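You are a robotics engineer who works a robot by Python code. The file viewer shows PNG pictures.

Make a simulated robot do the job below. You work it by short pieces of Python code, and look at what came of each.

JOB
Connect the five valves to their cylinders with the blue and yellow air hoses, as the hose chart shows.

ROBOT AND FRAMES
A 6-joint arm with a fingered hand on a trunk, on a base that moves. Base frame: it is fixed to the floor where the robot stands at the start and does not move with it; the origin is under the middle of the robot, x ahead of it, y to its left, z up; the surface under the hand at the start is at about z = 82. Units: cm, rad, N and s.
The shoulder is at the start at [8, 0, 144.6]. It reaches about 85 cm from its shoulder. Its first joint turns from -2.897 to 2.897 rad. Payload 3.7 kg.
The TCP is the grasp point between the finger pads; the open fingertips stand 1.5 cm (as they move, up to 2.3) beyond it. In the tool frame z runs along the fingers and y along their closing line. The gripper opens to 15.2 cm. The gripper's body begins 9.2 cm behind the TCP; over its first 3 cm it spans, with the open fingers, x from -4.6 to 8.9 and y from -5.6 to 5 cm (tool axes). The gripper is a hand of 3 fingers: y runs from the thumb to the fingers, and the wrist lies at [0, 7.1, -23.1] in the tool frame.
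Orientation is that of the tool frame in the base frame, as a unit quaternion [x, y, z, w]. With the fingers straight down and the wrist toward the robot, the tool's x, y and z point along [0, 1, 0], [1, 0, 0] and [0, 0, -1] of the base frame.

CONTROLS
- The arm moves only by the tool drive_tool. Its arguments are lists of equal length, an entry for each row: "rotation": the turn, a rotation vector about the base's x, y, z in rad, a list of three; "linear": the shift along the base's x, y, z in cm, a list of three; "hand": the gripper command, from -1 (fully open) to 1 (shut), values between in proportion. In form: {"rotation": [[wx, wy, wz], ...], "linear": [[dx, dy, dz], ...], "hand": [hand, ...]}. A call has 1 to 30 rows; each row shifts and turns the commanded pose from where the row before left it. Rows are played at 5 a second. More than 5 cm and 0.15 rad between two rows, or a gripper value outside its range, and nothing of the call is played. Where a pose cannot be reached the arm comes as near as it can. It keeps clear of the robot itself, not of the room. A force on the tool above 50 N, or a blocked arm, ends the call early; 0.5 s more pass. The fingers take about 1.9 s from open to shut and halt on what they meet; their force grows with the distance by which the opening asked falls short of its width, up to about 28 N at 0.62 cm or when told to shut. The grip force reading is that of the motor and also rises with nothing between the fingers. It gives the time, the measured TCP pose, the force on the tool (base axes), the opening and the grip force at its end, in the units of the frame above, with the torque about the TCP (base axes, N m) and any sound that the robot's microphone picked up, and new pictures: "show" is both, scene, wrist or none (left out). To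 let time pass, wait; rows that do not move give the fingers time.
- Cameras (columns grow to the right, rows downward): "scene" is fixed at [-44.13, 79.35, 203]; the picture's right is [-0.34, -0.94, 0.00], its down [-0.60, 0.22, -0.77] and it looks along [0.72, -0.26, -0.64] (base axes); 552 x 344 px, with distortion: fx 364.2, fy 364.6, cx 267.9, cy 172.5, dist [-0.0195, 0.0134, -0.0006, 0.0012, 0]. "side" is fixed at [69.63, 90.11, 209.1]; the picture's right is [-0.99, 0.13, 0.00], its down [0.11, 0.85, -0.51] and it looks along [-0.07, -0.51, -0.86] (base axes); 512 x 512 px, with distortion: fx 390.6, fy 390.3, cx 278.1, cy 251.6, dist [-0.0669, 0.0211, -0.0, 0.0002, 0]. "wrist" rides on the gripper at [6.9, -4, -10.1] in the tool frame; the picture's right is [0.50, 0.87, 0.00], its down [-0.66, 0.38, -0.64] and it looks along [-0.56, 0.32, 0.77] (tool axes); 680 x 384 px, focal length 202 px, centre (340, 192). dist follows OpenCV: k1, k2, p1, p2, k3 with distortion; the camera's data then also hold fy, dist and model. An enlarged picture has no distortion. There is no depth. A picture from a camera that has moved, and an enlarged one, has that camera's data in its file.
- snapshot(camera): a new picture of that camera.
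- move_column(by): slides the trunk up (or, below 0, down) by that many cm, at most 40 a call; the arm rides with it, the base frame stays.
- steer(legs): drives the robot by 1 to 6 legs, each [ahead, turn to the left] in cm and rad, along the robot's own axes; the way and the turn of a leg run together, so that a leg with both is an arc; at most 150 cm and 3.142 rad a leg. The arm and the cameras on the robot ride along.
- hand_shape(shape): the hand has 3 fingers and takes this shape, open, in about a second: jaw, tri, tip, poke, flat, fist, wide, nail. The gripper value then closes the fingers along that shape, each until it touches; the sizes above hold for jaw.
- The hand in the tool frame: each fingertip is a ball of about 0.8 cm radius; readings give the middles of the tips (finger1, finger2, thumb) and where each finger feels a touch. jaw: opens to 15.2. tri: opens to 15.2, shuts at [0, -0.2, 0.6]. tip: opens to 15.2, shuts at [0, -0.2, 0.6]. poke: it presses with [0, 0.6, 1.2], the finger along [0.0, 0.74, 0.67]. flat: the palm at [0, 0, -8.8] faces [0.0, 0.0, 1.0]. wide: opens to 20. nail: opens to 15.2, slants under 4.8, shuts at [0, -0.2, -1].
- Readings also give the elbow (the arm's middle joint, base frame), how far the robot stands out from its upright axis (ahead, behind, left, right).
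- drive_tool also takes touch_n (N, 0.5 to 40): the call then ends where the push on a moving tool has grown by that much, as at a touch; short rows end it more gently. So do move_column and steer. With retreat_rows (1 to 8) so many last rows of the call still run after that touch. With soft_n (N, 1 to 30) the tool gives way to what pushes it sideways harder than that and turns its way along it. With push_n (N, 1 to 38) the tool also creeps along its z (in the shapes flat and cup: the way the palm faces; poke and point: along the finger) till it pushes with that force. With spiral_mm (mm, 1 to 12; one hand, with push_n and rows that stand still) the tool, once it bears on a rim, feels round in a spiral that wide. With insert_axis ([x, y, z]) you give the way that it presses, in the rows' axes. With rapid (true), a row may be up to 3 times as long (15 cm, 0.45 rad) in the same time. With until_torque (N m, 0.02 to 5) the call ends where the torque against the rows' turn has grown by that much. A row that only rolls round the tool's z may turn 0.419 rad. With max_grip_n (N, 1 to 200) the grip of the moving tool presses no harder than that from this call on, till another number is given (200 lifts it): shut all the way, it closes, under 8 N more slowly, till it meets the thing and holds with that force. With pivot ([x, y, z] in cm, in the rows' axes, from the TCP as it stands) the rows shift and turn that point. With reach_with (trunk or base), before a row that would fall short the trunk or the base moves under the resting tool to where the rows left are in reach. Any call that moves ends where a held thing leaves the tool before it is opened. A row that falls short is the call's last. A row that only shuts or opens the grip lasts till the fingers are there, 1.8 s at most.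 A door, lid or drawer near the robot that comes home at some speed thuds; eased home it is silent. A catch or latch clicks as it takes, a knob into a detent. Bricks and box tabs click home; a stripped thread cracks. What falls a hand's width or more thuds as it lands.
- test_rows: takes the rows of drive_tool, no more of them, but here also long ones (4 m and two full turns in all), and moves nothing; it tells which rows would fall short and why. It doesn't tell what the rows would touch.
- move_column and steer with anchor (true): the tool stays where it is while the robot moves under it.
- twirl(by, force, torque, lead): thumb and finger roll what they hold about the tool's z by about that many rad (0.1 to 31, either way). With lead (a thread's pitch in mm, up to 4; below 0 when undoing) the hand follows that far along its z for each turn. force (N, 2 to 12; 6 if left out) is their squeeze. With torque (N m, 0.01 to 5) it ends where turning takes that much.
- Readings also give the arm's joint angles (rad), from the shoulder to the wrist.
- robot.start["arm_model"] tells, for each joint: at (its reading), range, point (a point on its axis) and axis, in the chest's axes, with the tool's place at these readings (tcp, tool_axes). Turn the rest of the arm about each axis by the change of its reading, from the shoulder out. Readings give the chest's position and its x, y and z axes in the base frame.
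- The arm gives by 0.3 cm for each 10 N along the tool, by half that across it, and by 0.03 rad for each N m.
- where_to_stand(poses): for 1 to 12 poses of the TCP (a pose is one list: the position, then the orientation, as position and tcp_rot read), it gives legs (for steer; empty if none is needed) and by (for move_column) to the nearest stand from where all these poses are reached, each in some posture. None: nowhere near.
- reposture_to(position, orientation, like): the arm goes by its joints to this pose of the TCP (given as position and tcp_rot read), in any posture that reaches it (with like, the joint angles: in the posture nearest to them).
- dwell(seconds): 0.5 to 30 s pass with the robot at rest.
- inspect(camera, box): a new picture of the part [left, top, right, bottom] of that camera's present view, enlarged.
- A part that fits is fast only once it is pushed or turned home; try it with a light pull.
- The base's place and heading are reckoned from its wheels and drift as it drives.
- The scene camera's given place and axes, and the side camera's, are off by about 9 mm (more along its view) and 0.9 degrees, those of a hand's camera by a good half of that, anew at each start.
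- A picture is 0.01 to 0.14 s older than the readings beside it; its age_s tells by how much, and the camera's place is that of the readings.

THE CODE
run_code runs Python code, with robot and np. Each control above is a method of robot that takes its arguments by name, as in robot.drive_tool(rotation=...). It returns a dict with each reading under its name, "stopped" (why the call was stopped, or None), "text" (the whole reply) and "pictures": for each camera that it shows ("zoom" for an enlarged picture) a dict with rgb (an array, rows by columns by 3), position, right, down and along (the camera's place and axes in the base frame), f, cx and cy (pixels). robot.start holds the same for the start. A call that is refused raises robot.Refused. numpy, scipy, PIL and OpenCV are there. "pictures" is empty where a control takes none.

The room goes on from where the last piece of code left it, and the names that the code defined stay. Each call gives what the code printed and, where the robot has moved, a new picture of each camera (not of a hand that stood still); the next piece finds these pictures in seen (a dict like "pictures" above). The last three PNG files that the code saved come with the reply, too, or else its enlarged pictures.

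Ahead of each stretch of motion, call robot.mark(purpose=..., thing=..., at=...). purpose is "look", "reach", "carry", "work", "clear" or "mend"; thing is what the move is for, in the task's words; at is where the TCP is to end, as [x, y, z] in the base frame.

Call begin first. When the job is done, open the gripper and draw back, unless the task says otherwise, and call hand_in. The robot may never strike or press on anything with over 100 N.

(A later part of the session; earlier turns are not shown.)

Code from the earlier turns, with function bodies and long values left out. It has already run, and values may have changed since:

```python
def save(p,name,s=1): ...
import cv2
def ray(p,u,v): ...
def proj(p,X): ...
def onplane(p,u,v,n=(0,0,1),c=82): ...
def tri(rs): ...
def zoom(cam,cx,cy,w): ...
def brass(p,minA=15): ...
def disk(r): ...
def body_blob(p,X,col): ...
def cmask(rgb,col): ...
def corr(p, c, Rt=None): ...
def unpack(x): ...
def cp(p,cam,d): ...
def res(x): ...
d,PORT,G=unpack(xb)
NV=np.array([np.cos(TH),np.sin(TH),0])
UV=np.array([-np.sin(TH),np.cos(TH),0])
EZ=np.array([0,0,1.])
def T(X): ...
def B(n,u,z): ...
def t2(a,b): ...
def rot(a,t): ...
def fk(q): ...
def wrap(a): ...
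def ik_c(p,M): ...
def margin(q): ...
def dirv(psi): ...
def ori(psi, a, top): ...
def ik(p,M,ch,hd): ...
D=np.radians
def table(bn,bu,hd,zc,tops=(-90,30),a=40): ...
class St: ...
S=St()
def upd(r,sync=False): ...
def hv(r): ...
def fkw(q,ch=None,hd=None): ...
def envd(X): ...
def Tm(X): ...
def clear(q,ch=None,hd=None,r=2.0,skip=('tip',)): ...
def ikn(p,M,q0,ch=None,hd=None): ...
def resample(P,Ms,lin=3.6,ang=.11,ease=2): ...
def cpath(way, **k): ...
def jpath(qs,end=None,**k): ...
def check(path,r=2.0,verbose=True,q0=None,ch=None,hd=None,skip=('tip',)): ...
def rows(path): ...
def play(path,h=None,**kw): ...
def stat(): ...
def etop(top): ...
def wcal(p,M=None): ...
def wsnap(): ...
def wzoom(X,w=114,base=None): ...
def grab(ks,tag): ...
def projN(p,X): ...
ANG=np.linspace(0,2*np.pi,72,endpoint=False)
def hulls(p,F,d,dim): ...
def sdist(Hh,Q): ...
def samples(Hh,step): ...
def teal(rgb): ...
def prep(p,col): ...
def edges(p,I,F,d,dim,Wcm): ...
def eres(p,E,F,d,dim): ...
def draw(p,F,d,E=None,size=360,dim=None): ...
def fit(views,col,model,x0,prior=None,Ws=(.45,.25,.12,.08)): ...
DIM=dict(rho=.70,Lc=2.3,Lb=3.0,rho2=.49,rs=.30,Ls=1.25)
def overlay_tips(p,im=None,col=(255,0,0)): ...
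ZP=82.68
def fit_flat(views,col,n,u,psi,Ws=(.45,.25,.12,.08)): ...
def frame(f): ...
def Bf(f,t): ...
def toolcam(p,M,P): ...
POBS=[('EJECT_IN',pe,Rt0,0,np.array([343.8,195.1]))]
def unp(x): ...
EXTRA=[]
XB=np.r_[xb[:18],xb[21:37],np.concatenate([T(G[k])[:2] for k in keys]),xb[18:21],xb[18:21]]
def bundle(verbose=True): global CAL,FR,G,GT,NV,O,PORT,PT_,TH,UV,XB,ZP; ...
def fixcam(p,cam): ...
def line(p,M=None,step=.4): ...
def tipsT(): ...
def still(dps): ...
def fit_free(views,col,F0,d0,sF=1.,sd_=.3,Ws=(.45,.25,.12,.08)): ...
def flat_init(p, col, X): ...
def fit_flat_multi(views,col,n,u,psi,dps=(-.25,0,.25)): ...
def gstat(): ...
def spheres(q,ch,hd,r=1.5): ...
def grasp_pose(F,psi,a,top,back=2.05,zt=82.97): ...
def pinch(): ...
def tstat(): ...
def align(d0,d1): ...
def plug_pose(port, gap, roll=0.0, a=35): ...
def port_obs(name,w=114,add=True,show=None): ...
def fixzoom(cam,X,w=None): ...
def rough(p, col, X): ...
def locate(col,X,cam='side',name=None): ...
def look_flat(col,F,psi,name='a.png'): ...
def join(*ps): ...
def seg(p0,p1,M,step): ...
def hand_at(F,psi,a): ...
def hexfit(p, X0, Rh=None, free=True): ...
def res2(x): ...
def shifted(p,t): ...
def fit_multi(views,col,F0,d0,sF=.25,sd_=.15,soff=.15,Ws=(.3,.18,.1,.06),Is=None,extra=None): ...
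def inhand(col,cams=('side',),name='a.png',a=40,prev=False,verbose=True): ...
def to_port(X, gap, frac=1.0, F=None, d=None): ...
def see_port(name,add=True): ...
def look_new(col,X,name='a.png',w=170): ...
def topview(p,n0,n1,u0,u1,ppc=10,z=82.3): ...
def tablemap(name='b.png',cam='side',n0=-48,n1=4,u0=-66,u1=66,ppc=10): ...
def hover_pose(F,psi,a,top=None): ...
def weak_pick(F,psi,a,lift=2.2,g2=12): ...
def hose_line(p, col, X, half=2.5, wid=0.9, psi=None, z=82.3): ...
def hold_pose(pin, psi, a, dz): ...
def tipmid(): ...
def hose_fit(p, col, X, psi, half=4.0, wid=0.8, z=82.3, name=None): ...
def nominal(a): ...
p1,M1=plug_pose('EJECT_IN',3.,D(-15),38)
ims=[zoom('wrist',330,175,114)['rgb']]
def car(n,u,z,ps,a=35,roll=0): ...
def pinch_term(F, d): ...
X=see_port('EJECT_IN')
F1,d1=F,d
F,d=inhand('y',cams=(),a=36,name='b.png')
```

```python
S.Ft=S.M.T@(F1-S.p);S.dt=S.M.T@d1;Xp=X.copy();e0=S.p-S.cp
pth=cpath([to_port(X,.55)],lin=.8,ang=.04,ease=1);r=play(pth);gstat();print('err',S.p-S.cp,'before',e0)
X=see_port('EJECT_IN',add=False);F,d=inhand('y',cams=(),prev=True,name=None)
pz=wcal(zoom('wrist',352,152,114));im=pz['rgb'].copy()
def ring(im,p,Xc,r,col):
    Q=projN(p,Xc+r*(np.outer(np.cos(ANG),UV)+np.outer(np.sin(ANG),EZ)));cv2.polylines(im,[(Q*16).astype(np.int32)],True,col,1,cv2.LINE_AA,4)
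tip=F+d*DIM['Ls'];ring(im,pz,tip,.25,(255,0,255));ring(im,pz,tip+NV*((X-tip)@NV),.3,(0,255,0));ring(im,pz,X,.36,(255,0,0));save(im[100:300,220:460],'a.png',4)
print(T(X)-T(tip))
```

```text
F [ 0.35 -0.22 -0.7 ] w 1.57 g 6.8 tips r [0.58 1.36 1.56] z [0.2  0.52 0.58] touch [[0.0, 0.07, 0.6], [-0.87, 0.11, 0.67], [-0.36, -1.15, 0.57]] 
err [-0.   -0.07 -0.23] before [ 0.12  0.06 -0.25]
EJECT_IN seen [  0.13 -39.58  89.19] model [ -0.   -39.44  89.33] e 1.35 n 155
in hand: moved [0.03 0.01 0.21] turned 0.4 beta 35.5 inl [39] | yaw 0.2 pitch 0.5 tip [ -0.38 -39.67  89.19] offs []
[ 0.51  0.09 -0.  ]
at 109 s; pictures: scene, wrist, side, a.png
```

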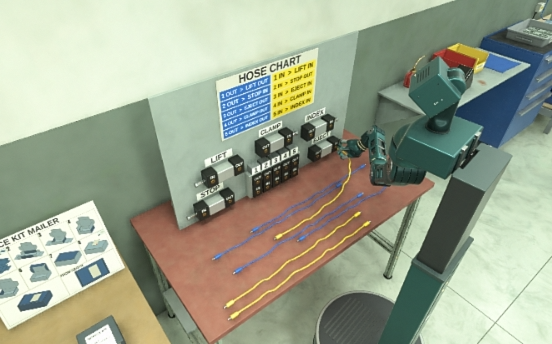

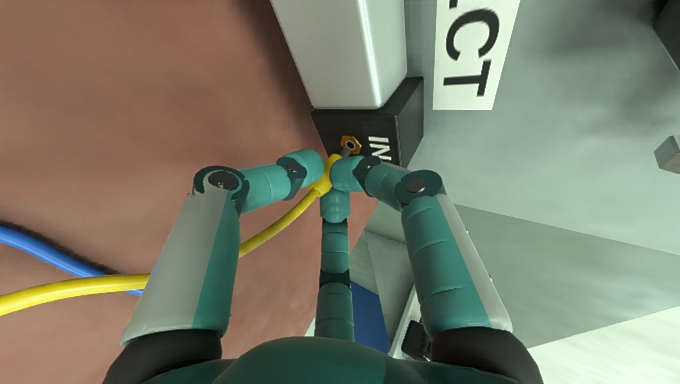

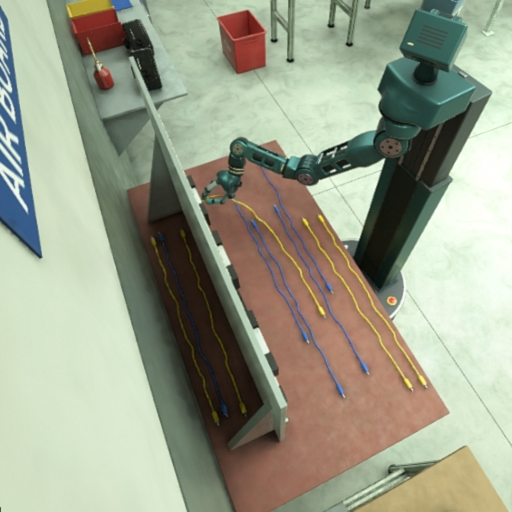

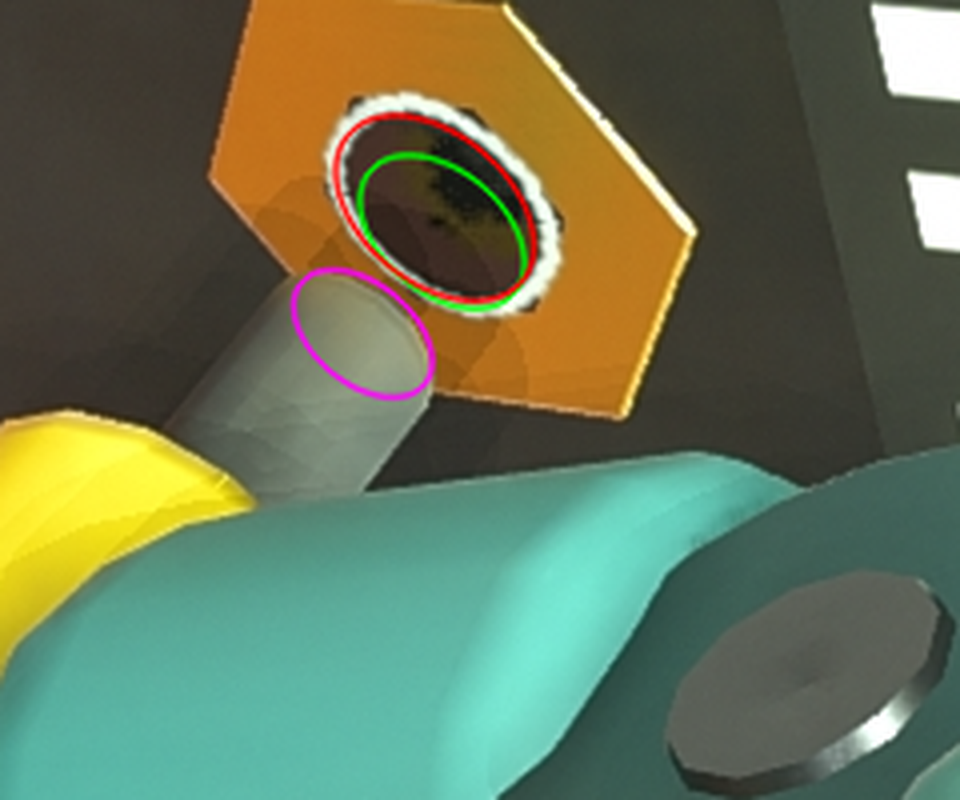

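```python
p0=S.cp.copy();p1=S.cp+.08*UV+.15*NV
r=play(join(line(p1,step=.3),seg(p1,p1+1.5*NV,S.cM,.15)),touch_n=2.5);stat();gstat();print('went',T(S.cp)-T(p0))
pz=wcal(zoom('wrist',352,152,114));save(pz['rgb'][60:340,180:520],'a.png',2.5)
```

```text
STOP: stopped in row 8: the force on the tool changed by as much as was asked; the commanded pose now lies on the row's line, as far along as the tool got
T [ -3.11 -39.29  90.52] err [0. 0. 0.] 0.000 F [0.63 0.01 1.5 ] q [ 0.89  0.7   1.09  0.6  -1.7   0.  ] zc 129.24 tips r [0.58 1.3  1.54] z [0.2  0.51 0.45] grip 10.1 
F [0.63 0.01 1.5 ] w 1.64 g 10.1 tips r [0.58 1.3  1.54] z [0.2  0.51 0.45] touch [[0.28, 0.1, 1.07], [-0.93, 0.09, 0.57], [-0.39, -1.16, 0.5]] 
went [ 0.82  0.11 -0.14]
at 112 s; pictures: scene, wrist, side, a.png
```

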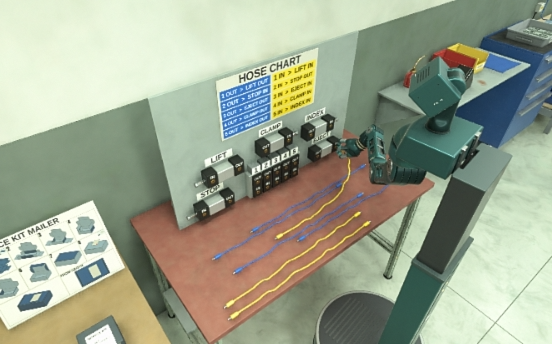

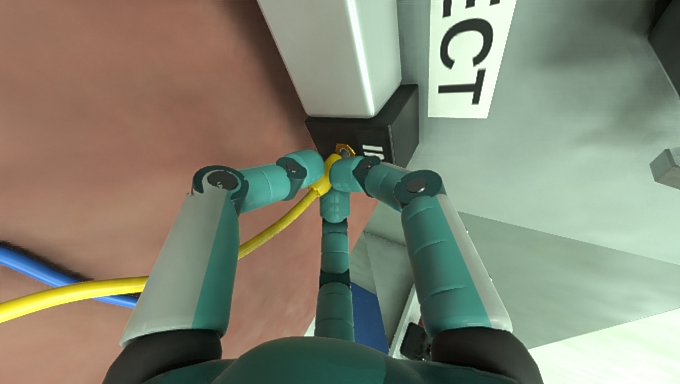

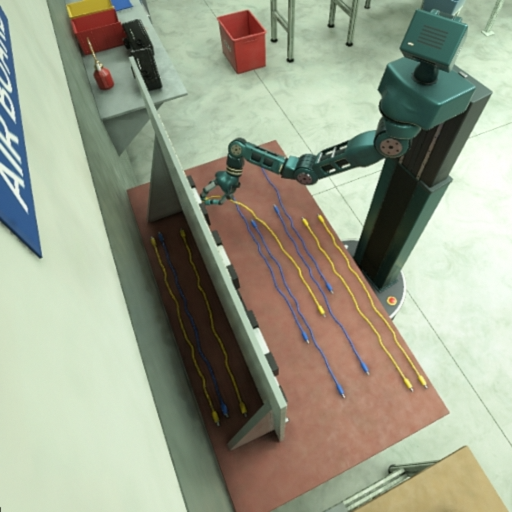

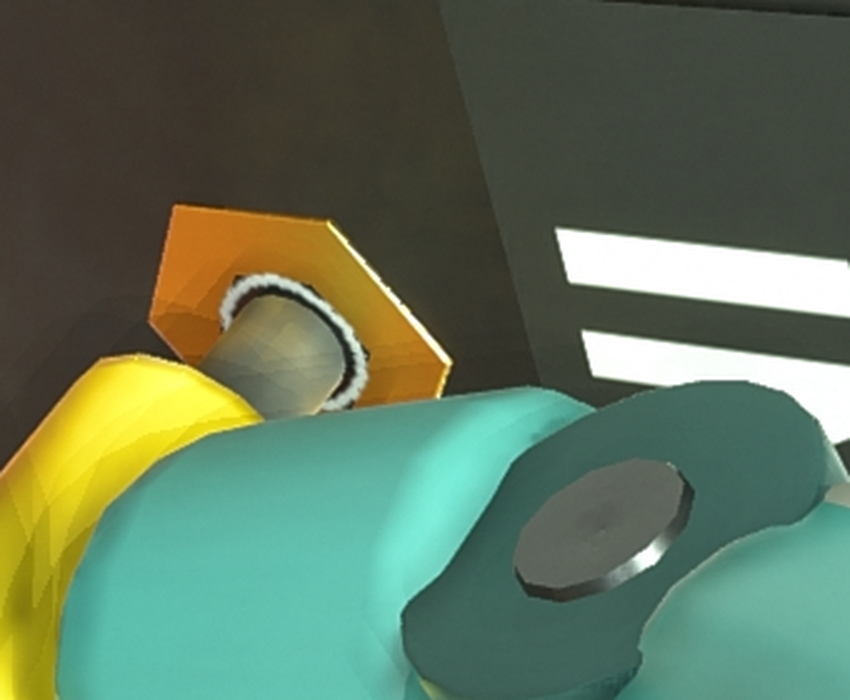

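```python
p0=S.cp.copy()
r=play(seg(S.cp,S.cp+1.2*NV,S.cM,.12),touch_n=6);stat();gstat();print('went',T(S.cp)-T(p0));print([l for l in r['text'].split('\n') if 'sound' in l or 'heard' in l or 'click' in l])
pz2=wcal(zoom('wrist',352,152,114));save(pz2['rgb'][60:340,180:520],'a.png',2.5)
```

```text
STOP: stopped in row 9: the force on the tool changed by as much as was asked; the commanded pose now lies on the row's line, as far along as the tool got
T [ -2.73 -39.31  90.58] err [0. 0. 0.] 0.000 F [-2.5   0.07  2.  ] q [ 0.89  0.72  1.06  0.6  -1.69 -0.  ] zc 129.1 tips r [0.58 1.26 1.54] z [0.2  0.53 0.45] grip 10.1 
F [-2.5   0.07  2.  ] w 1.68 g 10.1 tips r [0.58 1.26 1.54] z [0.2  0.53 0.45] touch [[0.38, 0.0, 1.05], [-1.03, 0.04, 0.61], [-0.29, -1.07, 0.43]] 
went [ 0.38 -0.02  0.06]
[]
at 114 s; pictures: scene, wrist, side, a.png
```

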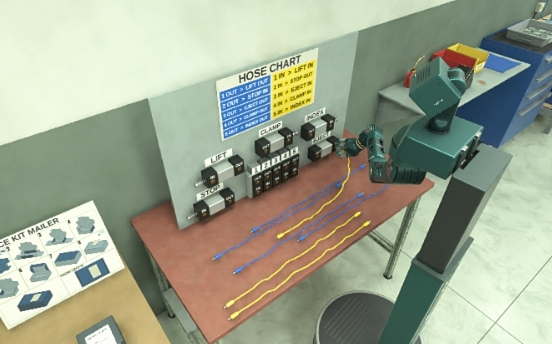

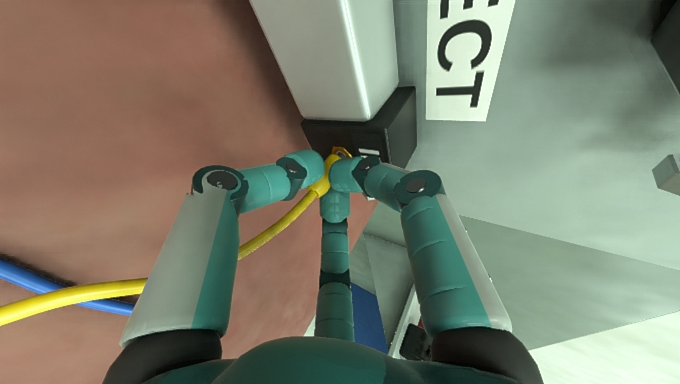

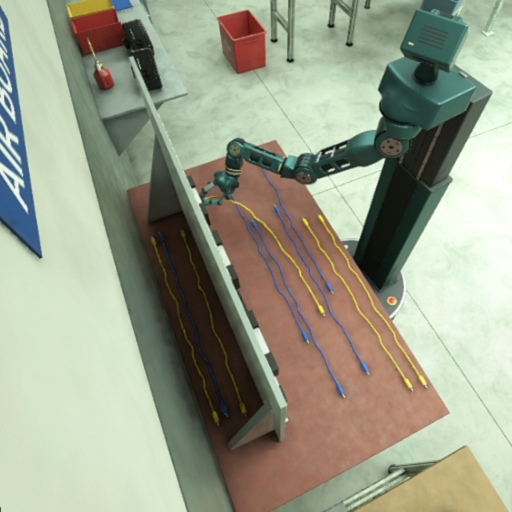

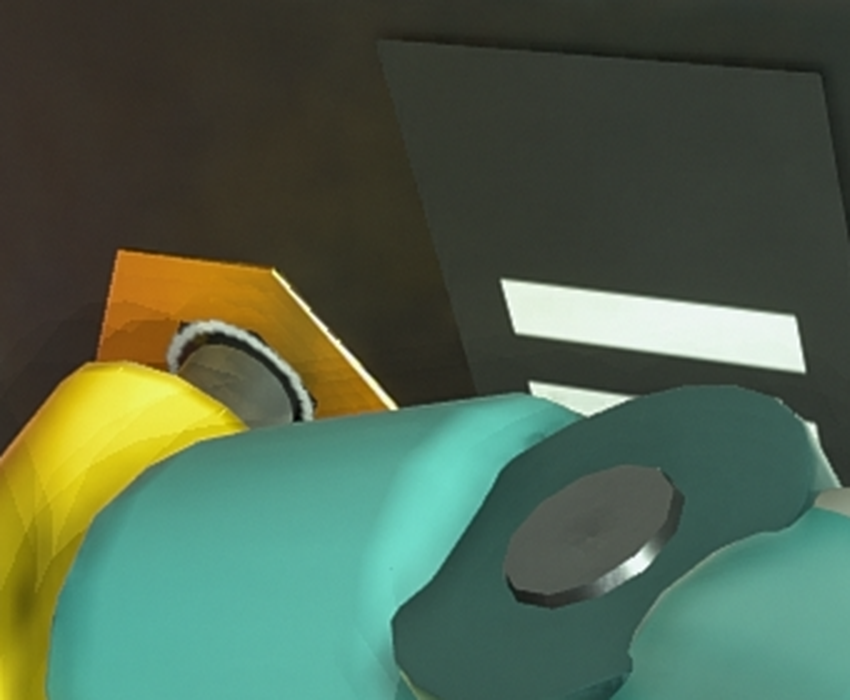

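```python
p0=S.cp.copy()
r=play(seg(S.cp,S.cp+1.2*NV+.08*EZ,S.cM,.12),touch_n=12,max_grip_n=14);stat();gstat();print('went',T(S.cp)-T(p0));print(r['text'])
pz2=wcal(zoom('wrist',352,152,114));save(pz2['rgb'][60:340,180:520],'a.png',2.5)
```

```text
T [ -2.19 -39.22  90.67] err [-0.66 -0.12  0.01] 0.011 F [-12.07   2.65   4.1 ] q [ 0.88  0.74  1.02  0.59 -1.67  0.  ] zc 129.2 tips r [0.29 1.19 1.31] z [-0.01  0.37  0.29] grip 13.7 
F [-12.07   2.65   4.1 ] w 1.68 g 13.7 tips r [0.29 1.19 1.31] z [-0.01  0.37  0.29] touch [[-0.25, -0.13, 0.7], [-0.93, 0.08, 0.81], [-0.33, -1.04, 0.57]] 
went [1.2  0.   0.08]
time: 116.6
position: [87.38, -7.06, 90.67]
tcp_rot: [0.777, 0.425, 0.438, 0.155]
force: [-12.3, -1.2, 4.1]
torque: [-0.04, 0.1, -0.01]
grip_width: 1.68
finger_force: 13.7
shape: tip
fingertips: [[0.26, 0.13, -0.01], [-1.03, 0.59, 0.37], [0.0, -1.31, 0.29]]
touch: [[-0.25, -0.13, 0.7], [-0.93, 0.08, 0.81], [-0.33, -1.04, 0.57]]
joint angles: [0.878, 0.745, 0.0, 1.016, 0.592, -1.674, 0.0]
elbow: [48.54, -3.26, 106.46]
joints allow a turn about the tool's z of: [2.793, -2.967]
trunk travel left (down, up): [-65.2, 18.8]
robot x, y, heading: [18.52, 4.05, 0.444]
stands out: [59.4, 26.8, 30.4, 45.9]
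chest position: [17.83, 4.04, 129.2]
chest axes: [[0.9023, 0.4311, 0.0028], [-0.4311, 0.9023, -0.0011], [-0.003, -0.0002, 1.0]]
at 117 s; pictures: scene, wrist, side, a.png
```

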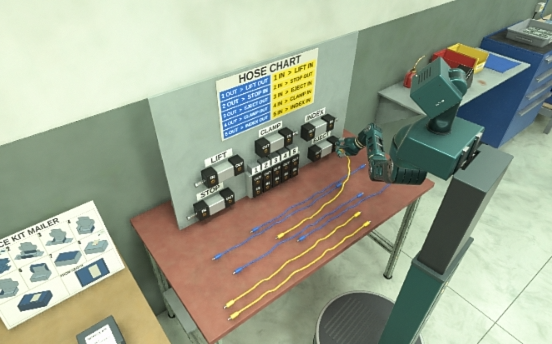

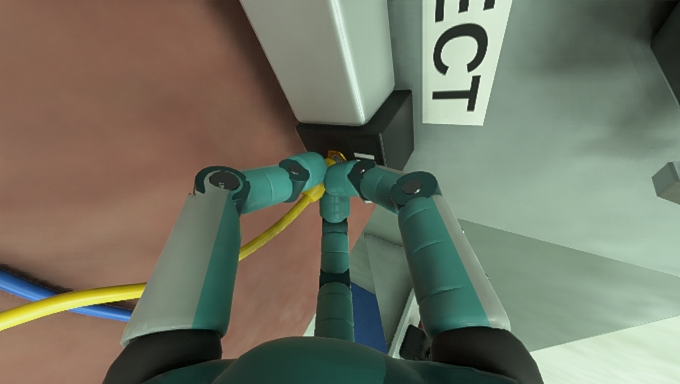

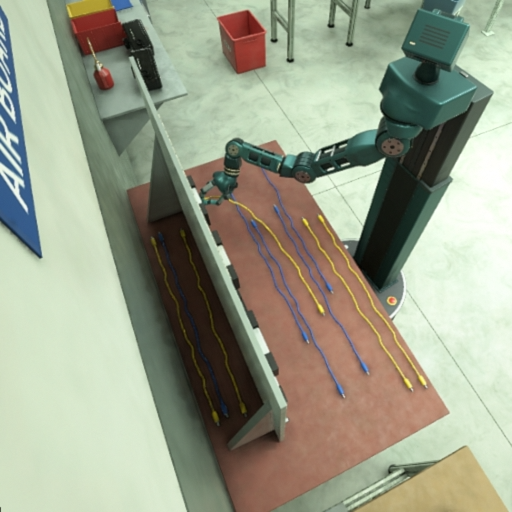

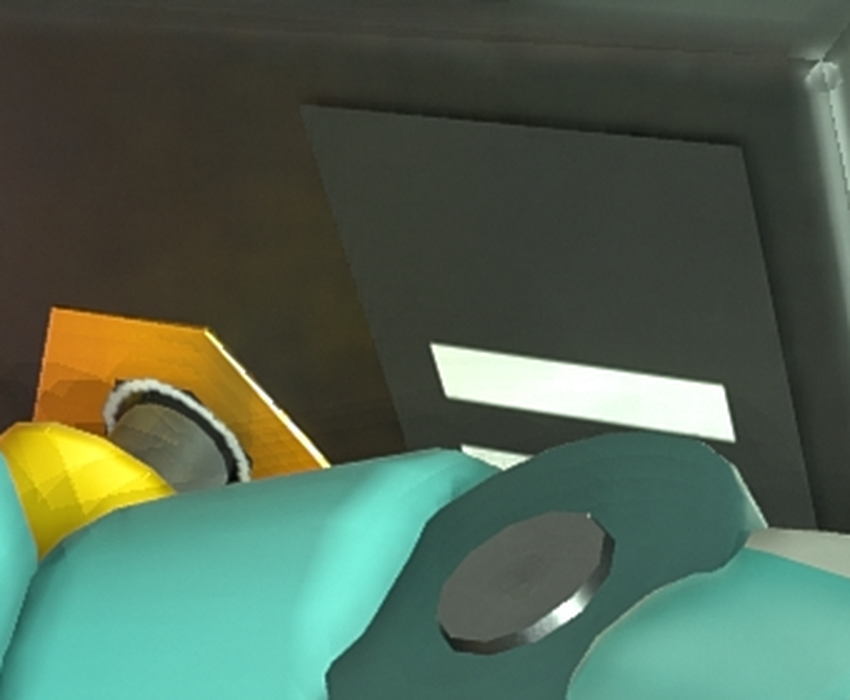

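```python
def fT(r=None):
    r=r or S.r;f=np.array(r.get('mean force',r['force']));return np.array([f@NV,f@UV,f[2]])
ims=[]
for i in range(2):
    f=fT();r=play(still([np.clip(f[1]*.04,-.2,.2)*UV+np.clip(f[2]*.04,-.2,.2)*EZ,0*EZ,0*EZ]));print(fT(),T(S.p),r.get('sound'),[k for k in r if k not in robot.start]);gstat();ims.append(zoom('wrist',340,165,114)['rgb'][40:300,200:500])
save(np.hstack(ims),'a.png',2)
```

```text
[-10.64   1.41   2.7 ] [ -2.03 -39.38  90.84] None ['mean force', 'touch', "joints allow a turn about the tool's z of"]
F [-10.36   1.77   2.6 ] w 1.62 g 14.8 tips r [0.14 1.19 1.28] z [0.   0.37 0.43] touch [None, [-0.92, 0.05, 0.76], [-0.44, -0.96, 0.5]] 
[-9.12  0.72  2.07] [ -1.89 -39.18  90.87] None ['mean force', 'touch', "joints allow a turn about the tool's z of"]
F [-8.67  0.49  1.9 ] w 1.62 g 14.3 tips r [0.02 1.19 1.3 ] z [0.08 0.37 0.32] touch [None, [-0.83, 0.14, 0.88], [-0.41, -0.9, 0.54]]
at 118 s; pictures: scene, wrist, side, a.png
```

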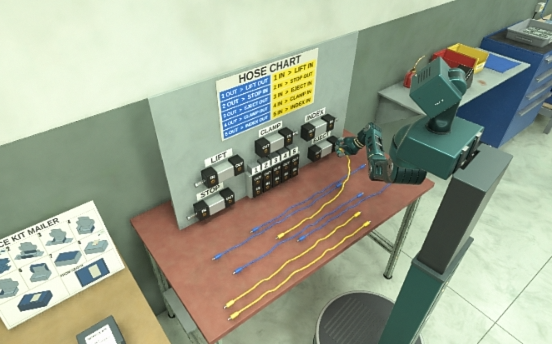

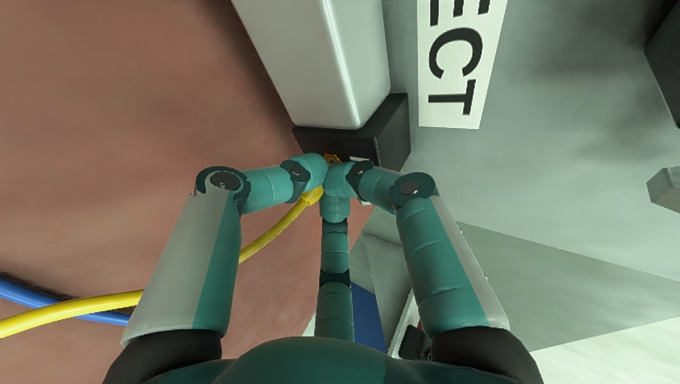

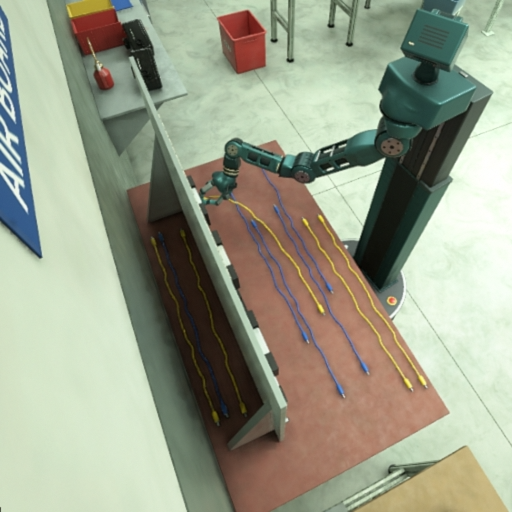

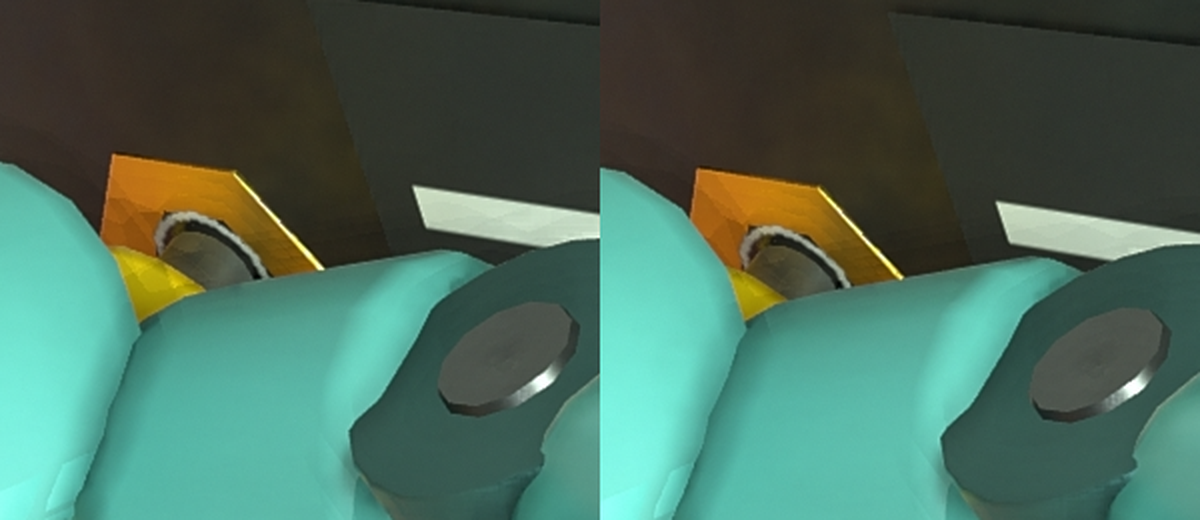

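```python
def crop(p,X,half=4.,size=480):
    c=projN(p,np.array([X]))[0];ppc=p['f']/((X-p['position'])@p['along']);s=size/(2*half*ppc)
    return cv2.warpAffine(p['rgb'],np.array([[s,0,size/2-s*c[0]],[0,s,size/2-s*c[1]]]),(size,size),flags=cv2.INTER_CUBIC)
Xc=PORT['EJECT_IN']-2.5*NV
save(np.hstack([crop(fixzoom('side',Xc),Xc,5),crop(fixzoom('scene',Xc),Xc,5),crop(wcal(zoom('wrist',328,178,130)),Xc,3.5)]),'a.png');tstat()
```

```text
F [-8.67  0.49  1.9 ] w 1.62 g 14.3 tips r [0.02 1.19 1.3 ] z [0.08 0.37 0.32] touch [None, [-0.83, 0.14, 0.88], [-0.41, -0.9, 0.54]] 
 tips [[-1.81, -39.2, 90.84], [-1.9, -40.35, 90.46], [-2.03, -38.26, 89.9]] touch [[-1.53, -39.96, 90.0], [-1.93, -38.88, 89.79]]
at 118 s; pictures: a.png
```

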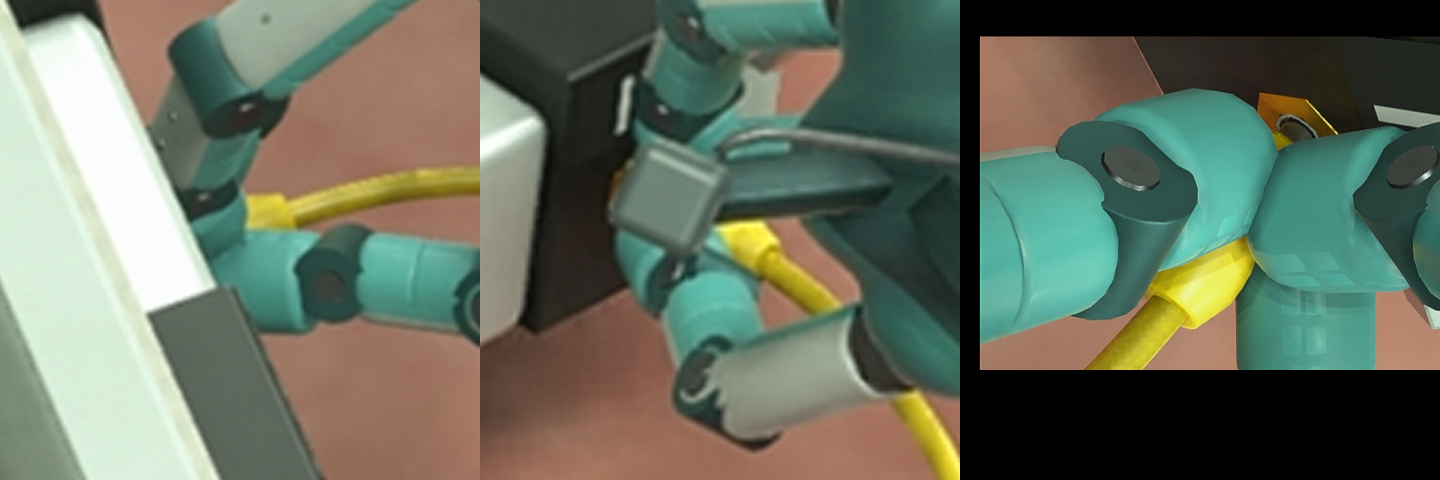

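```python
r=play(still([-.3*NV,-.25*NV,0*EZ]),hv(1.24),max_grip_n=4);print(fT());gstat()
r=play(still([0*EZ,-.15*EZ,-.2*EZ,-.2*EZ,0*EZ,0*EZ,0*EZ]),hv(2.3));tstat()
X=see_port('EJECT_IN',add=False)
def plug_in_port(col,X,gap0=.6,name='a.png',cams=()):
    pc_=wcal(wzoom(X-1.8*NV));views=[pc_]+[fixzoom(c,X) for c in cams];Is=[prep(p,col) for p in views];best=None
    Ls=DIM['Ls']
    for g in(gap0-.4,gap0,gap0+.4):
        g=max(g,.05);DIM['Ls']=max(.1,g)
        try: o_=fit_multi(views,col,X-g*NV,NV,sF=.5,sd_=.2,Is=Is,extra=lambda F,d:[((F+d*((X-F)@NV)/(d@NV)-X)@v)/.08*2 for v in(UV,EZ)])
        finally: DIM['Ls']=Ls
        if best is None or sum(o_[4])>sum(best[4]): best=o_
    F,d,V,Es,inl=best;gap=(X-F)@NV;print('gap %.2f'%gap,'yaw %.1f pitch %.1f'%(np.degrees(np.arctan2(d@UV,d@NV)),np.degrees(np.arcsin(d[2]))),'inl',inl)
    if name: save(np.hstack([draw(p,F,d,E if i==0 else None,size=460,dim=dict(DIM,Ls=max(gap,.1))) for i,(p,E) in enumerate(zip(V,Es))]),name)
    return F,d,gap
F,d,gap=plug_in_port('y',X)
```

```text
[0.19 0.25 3.2 ]
F [0.19 0.25 3.2 ] w 1.46 g 4.7 tips r [0.62 1.33 1.4 ] z [0.3  0.48 0.39] touch [None, [-1.08, 0.04, 1.15], [-0.53, -0.97, 0.57]] 
F [-11.15  -1.65   1.  ] w 3.0 g 0.1 tips r [2.22 2.39 2.32] z [0.62 0.58 0.57] touch [[2.2, 1.62, 1.12], None, None] 
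 tips [[-0.69, -38.71, 91.77], [-2.57, -41.56, 89.74], [-2.73, -37.59, 88.63]] touch [[0.02, -38.99, 91.98]]
EJECT_IN seen [  0.14 -39.5   89.15] model [ -0.   -39.44  89.33] e 1.13 n 107
gap 0.64 yaw -0.1 pitch 2.3 inl [101]
at 122 s; pictures: scene, wrist, side, a.png
```

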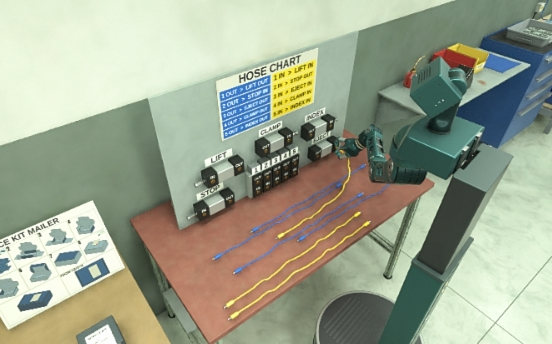

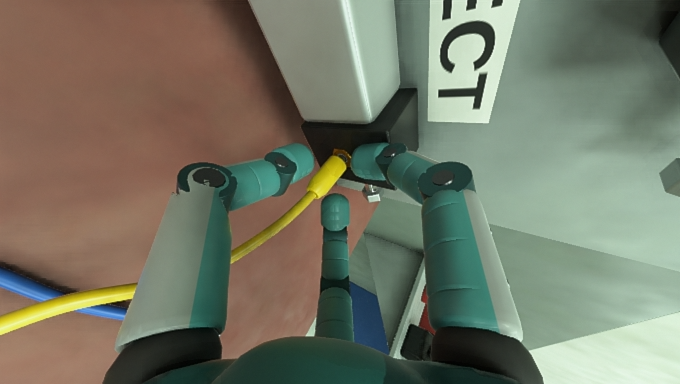

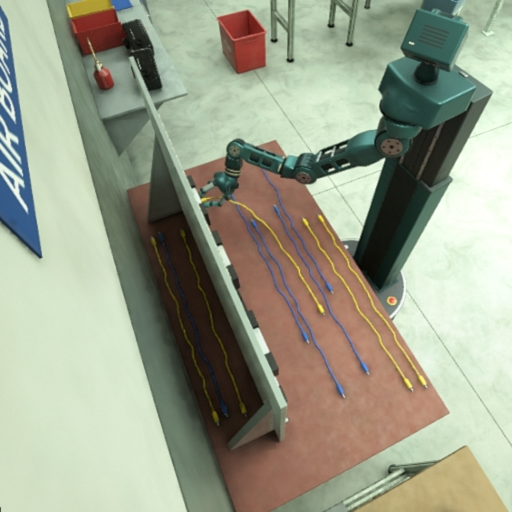

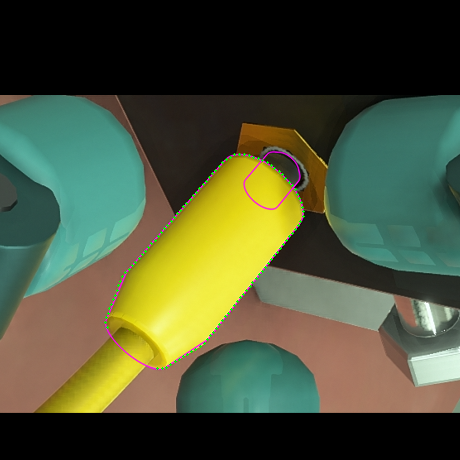

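```python
def centric(X,gap,a=20,roll=0.,back=1.9,d=None):
    M=rot(NV,D(roll))@ori(0,D(a),S.top);c=X-NV*gap-(NV if d is None else d)*back
    return c-M@np.array([0,0,.6]),M
def cam_bias():
    # how far the given camera place lies from where the commanded pose would put it
    return S.wp['position']-(S.cp+S.cM@np.array([6.86,-3.98,-10.05]))
print(S.p-S.cp,cam_bias(),S.M.T@(S.wp['position']-S.p))
pc,Mc=centric(X,gap,20,-15,d=d);print(T(pc),T(S.cp),ikn(pc,Mc,S.q))
robot.mark(purpose='work',thing='yellow air hose',at=(pc+gap*NV).tolist())
pth=cpath([(S.cp-.8*NV,S.cM),(pc,Mc)],lin=.8,ang=.07,ease=1);check(pth,r=2.2);r=play(pth,hv(2.0));tstat()
X=see_port('EJECT_IN',add=False);F,d,gap=plug_in_port('y',X if X is not None else PORT['EJECT_IN'])
c=S.p+S.M@S.tips.mean(0);print('centre off',T(c)-T(F-1.9*d))
```

```text
[-0.36 -0.15  0.01] [-0.29 -0.2  -0.11] [ 6.74 -3.95 -9.96]
[ -2.96 -39.44  89.27] [ -2.08 -39.15  90.38] [ 0.95  0.63  1.    0.8  -1.48 -0.27]
rows 6 joint margin 0.33 max step 0.08 clear (1.9, 'finger', 'EJECT', 0) end q [ 0.95  0.63  1.    0.8  -1.48 -0.27]
F [ 0.1  -0.98  1.1 ] w 2.38 g 0.0 tips r [2.13 2.   2.1 ] z [0.62 0.53 0.7 ] touch [[1.25, 0.66, 0.94], None, None] 
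 tips [[-1.58, -39.05, 90.82], [-2.73, -41.5, 88.49], [-2.59, -38.07, 87.46]] touch [[-1.53, -39.21, 90.06]]
EJECT_IN seen [ -0.29 -39.35  89.37] model [ -0.   -39.44  89.33] e 0.44 n 72
gap 0.33 yaw 0.9 pitch 4.0 inl [69]
centre off [ 0.21 -0.08 -0.2 ]
at 124 s; pictures: scene, wrist, side, a.png
```

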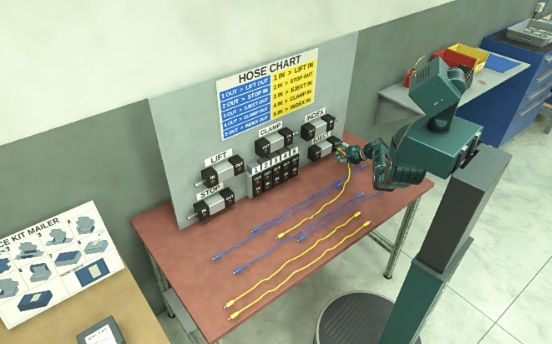

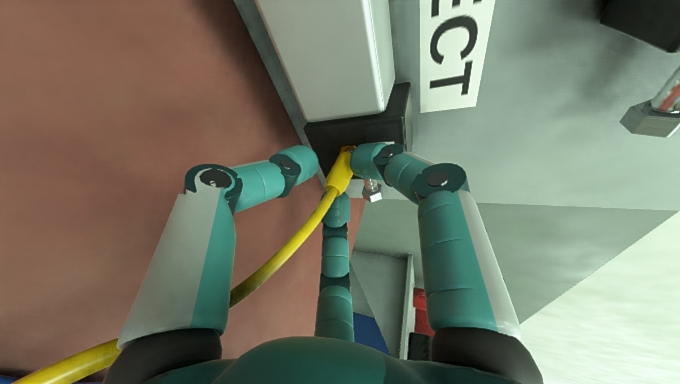

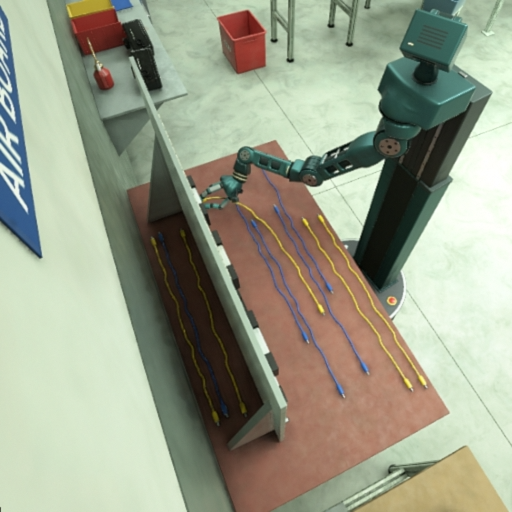

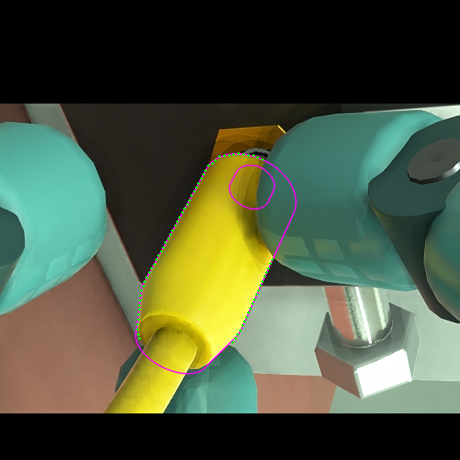

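```python
r=play(still([.25*EZ+.06*UV-.12*NV,.22*EZ+.06*UV-.12*NV,0*EZ,0*EZ,0*EZ,0*EZ,0*EZ]),[hv(2.0)]*2+[1]*5,max_grip_n=25);tstat();print(fT())
save(zoom('wrist',335,168,114),'a.png')
```

```text
F [1.22 1.18 0.7 ] w 1.04 g 17.7 tips r [1.27 1.29 1.2 ] z [0.52 0.64 0.57] touch [[0.66, 0.28, 0.74], [-0.71, 0.33, 0.51], [-0.11, -0.67, 0.48]] 
 tips [[-2.09, -39.02, 90.66], [-2.63, -40.63, 89.18], [-2.7, -38.57, 88.66]] touch [[-2.07, -39.15, 90.08], [-2.69, -40.12, 89.29], [-2.71, -38.98, 89.01]]
[0.47 0.41 0.37]
at 126 s; pictures: scene, wrist, side, a.png
```

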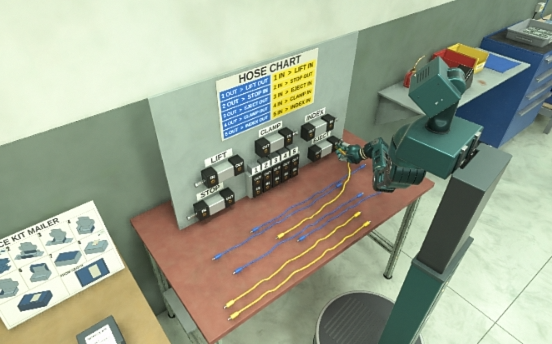

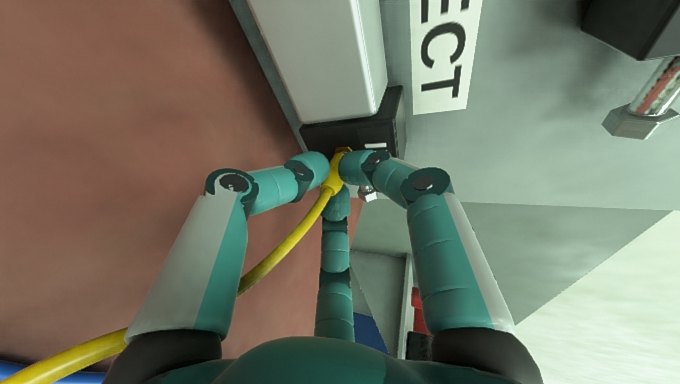

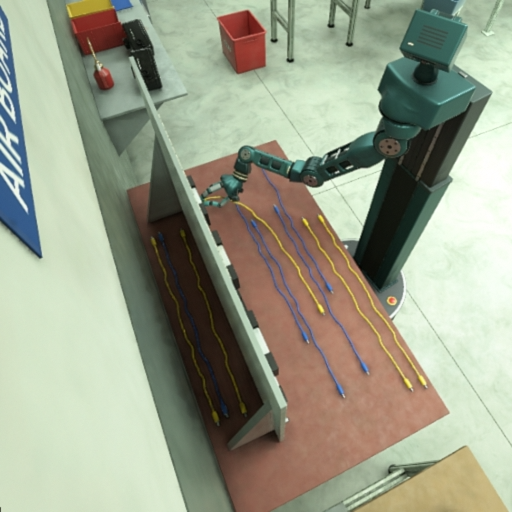

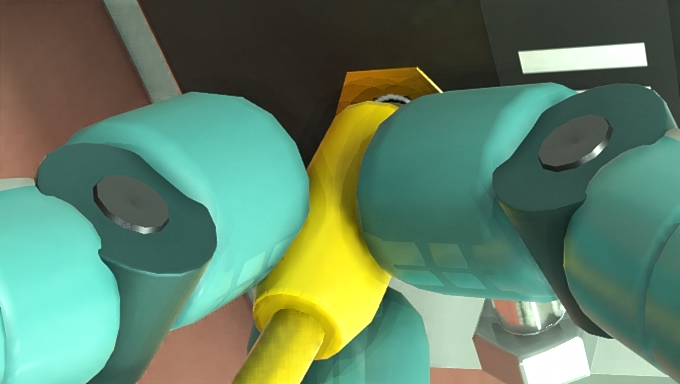

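```python
n0=T(S.p)[0];ims=[]
for i in range(7):
    r=play(still([.3*NV,0*EZ,0*EZ]),1,max_grip_n=28);f=fT();ex={k:r[k] for k in r if k not in robot.start and k not in('mean force','touch',"joints allow a turn about the tool's z of")}
    print(i,'n %.2f'%(T(S.p)[0]-n0),f,'g',r['finger_force'],'z',S.tips[:,2],ex);ims.append(zoom('wrist',338,160,114)['rgb'][20:260,220:480])
    if ex or f[0]<-24 or np.hypot(f[1],f[2])>5: break
while len(ims)%4: ims.append(ims[-1]*0)
save(np.vstack([np.hstack(ims[i:i+4]) for i in range(0,len(ims),4)]),'a.png',1.2)
```

```text
0 n 0.14 [-2.5   1.6   0.88] g 27.6 z [0.55 0.56 0.4 ] {}
1 n 0.16 [-6.15  1.73  2.3 ] g 27.8 z [0.55 0.56 0.4 ] {}
2 n 0.06 [-9.8   1.86  2.54] g 27.9 z [0.55 0.56 0.4 ] {}
3 n 0.40 [-10.69   2.45   2.66] g 28.0 z [0.55 0.56 0.4 ] {'heard': 'snap'}
at 130 s; pictures: scene, wrist, side, a.png
```

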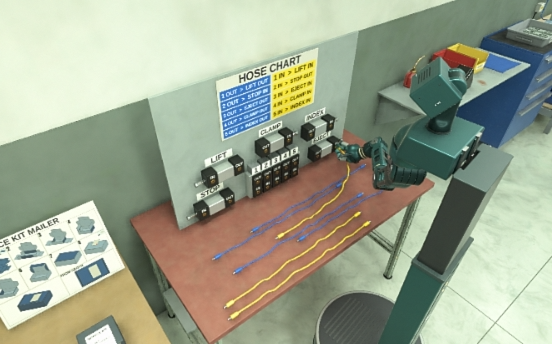

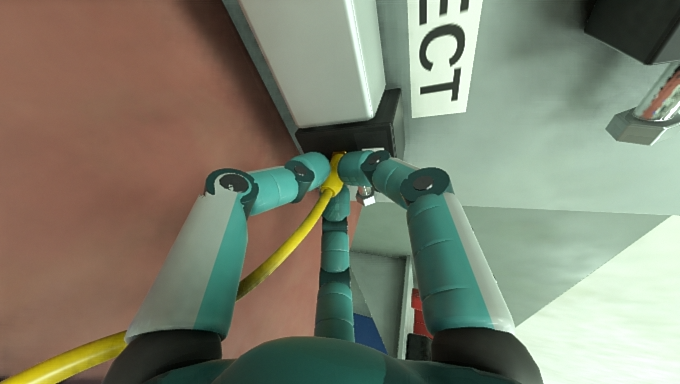

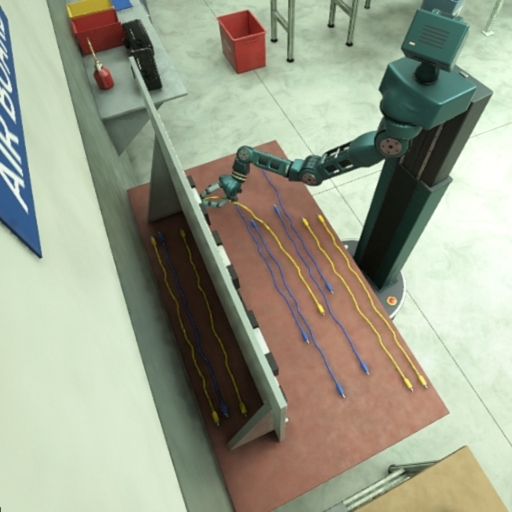

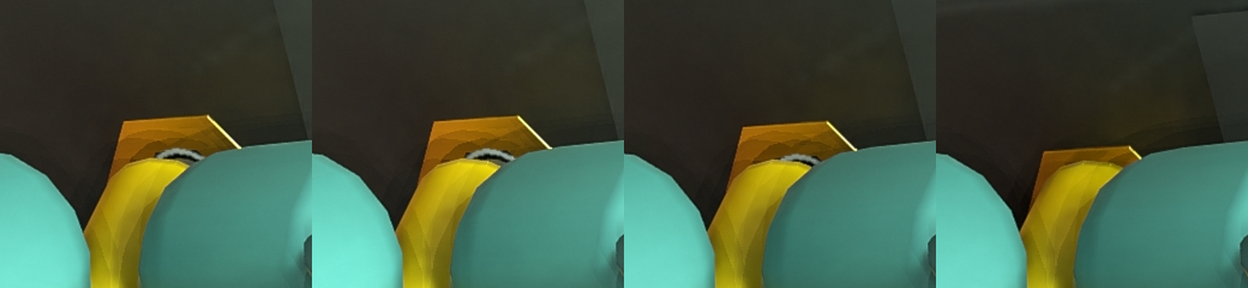

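```python
ims=[zoom('wrist',338,160,114)['rgb'][20:260,220:480]]
r=play(still([.45*NV,0*EZ,0*EZ]),1);print('n %.2f'%(T(S.p)[0]-n0),fT(),r.get('heard'));ims.append(zoom('wrist',338,160,114)['rgb'][20:260,220:480])
f=fT();back=(-f[0]+5)/12
r=play(still([-back/3*NV]*3+[0*EZ,0*EZ]),1);print('n %.2f'%(T(S.p)[0]-n0),fT(),r.get('heard'));ims.append(zoom('wrist',338,160,114)['rgb'][20:260,220:480])
save(np.hstack(ims),'a.png',1.3)
```

```text
n 0.69 [-15.19   2.58   3.  ] None
n 0.25 [10.01 -0.42  0.93] None
at 133 s; pictures: scene, wrist, side, a.png
```

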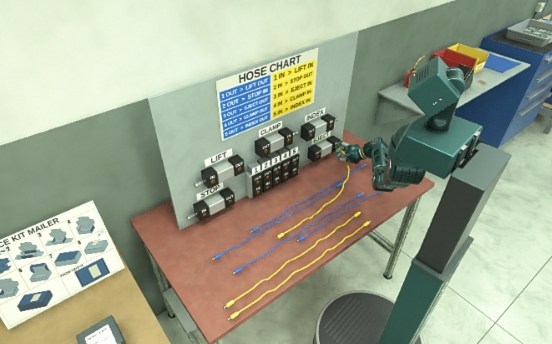

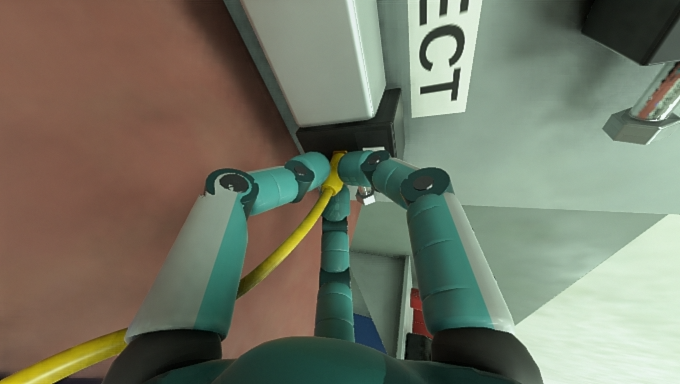

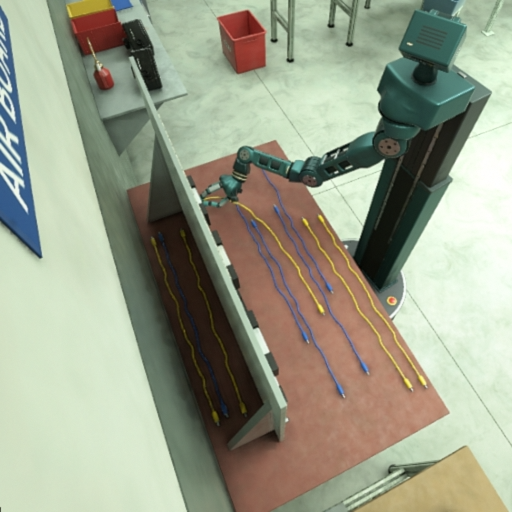

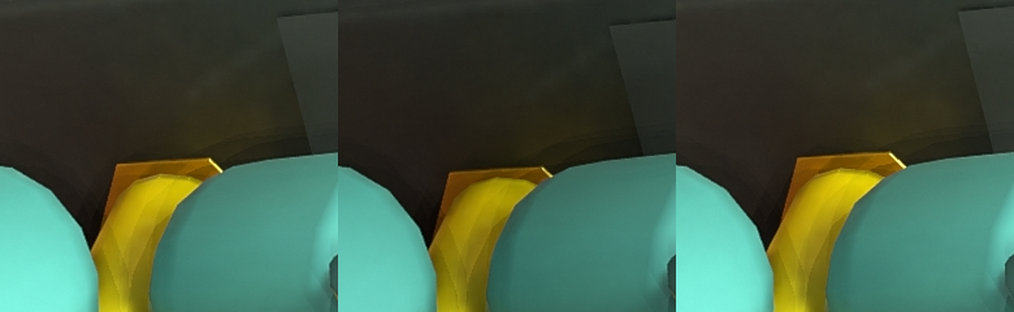

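```python
RH=.9;SIZE=[]
def size_obs(k,p,M,st):
    q=wcal(p,M);o=hexfit(q,PORT[k])
    if o and o[3]>130: SIZE.append((k,p,M,st,(o[0]-q['position'])@q['along']/o[1]))
for k,p,M,st,c in POBS: size_obs(k,p,M,1)
SIZE[0]=SIZE[0][:3]+(0,SIZE[0][4])
def size_res(x):
    d,P,Gt,fr=unp(x);r=[]
    for k,p,M,st,ratio in SIZE:
        q=corr(p,d['wrist'],M);dep=(Bf(fr[st],P[k])-q['position'])@q['along'];r.append((dep-ratio*RH)/(.1+.006*dep))
    return r
EXTRA[:]=[size_res];print(len(SIZE),np.array(size_res(XB)));s=bundle();print(np.array(size_res(XB)))
tm=tablemap();F,psi,im=locate('y',B(-23.7,19.5,ZP),name='a.png')
```

```text
5 [-0.62 -2.03 -1.72 -1.37 -1.44]
cost 11.3/164 wrist [ 0.08  0.31 -0.07] [-0.14  0.63  0.38] sd [0.11 0.07 0.09] [0.23 0.3  0.34] 
layout [ 82.66   5.6   85.93  92.24   6.49  -0.    33.    89.26  27.   104.75   0.01 107.76 -26.98 104.76 -32.99  89.21] 
frame [31.41 77.53 30.93] sd [0.4  0.39 0.18]
[-0.11 -0.62 -0.41  0.02 -0.06]
side F [-24.49  18.98] yaw 89.7 e 0.64
at 133 s; pictures: b.png, a.png
```

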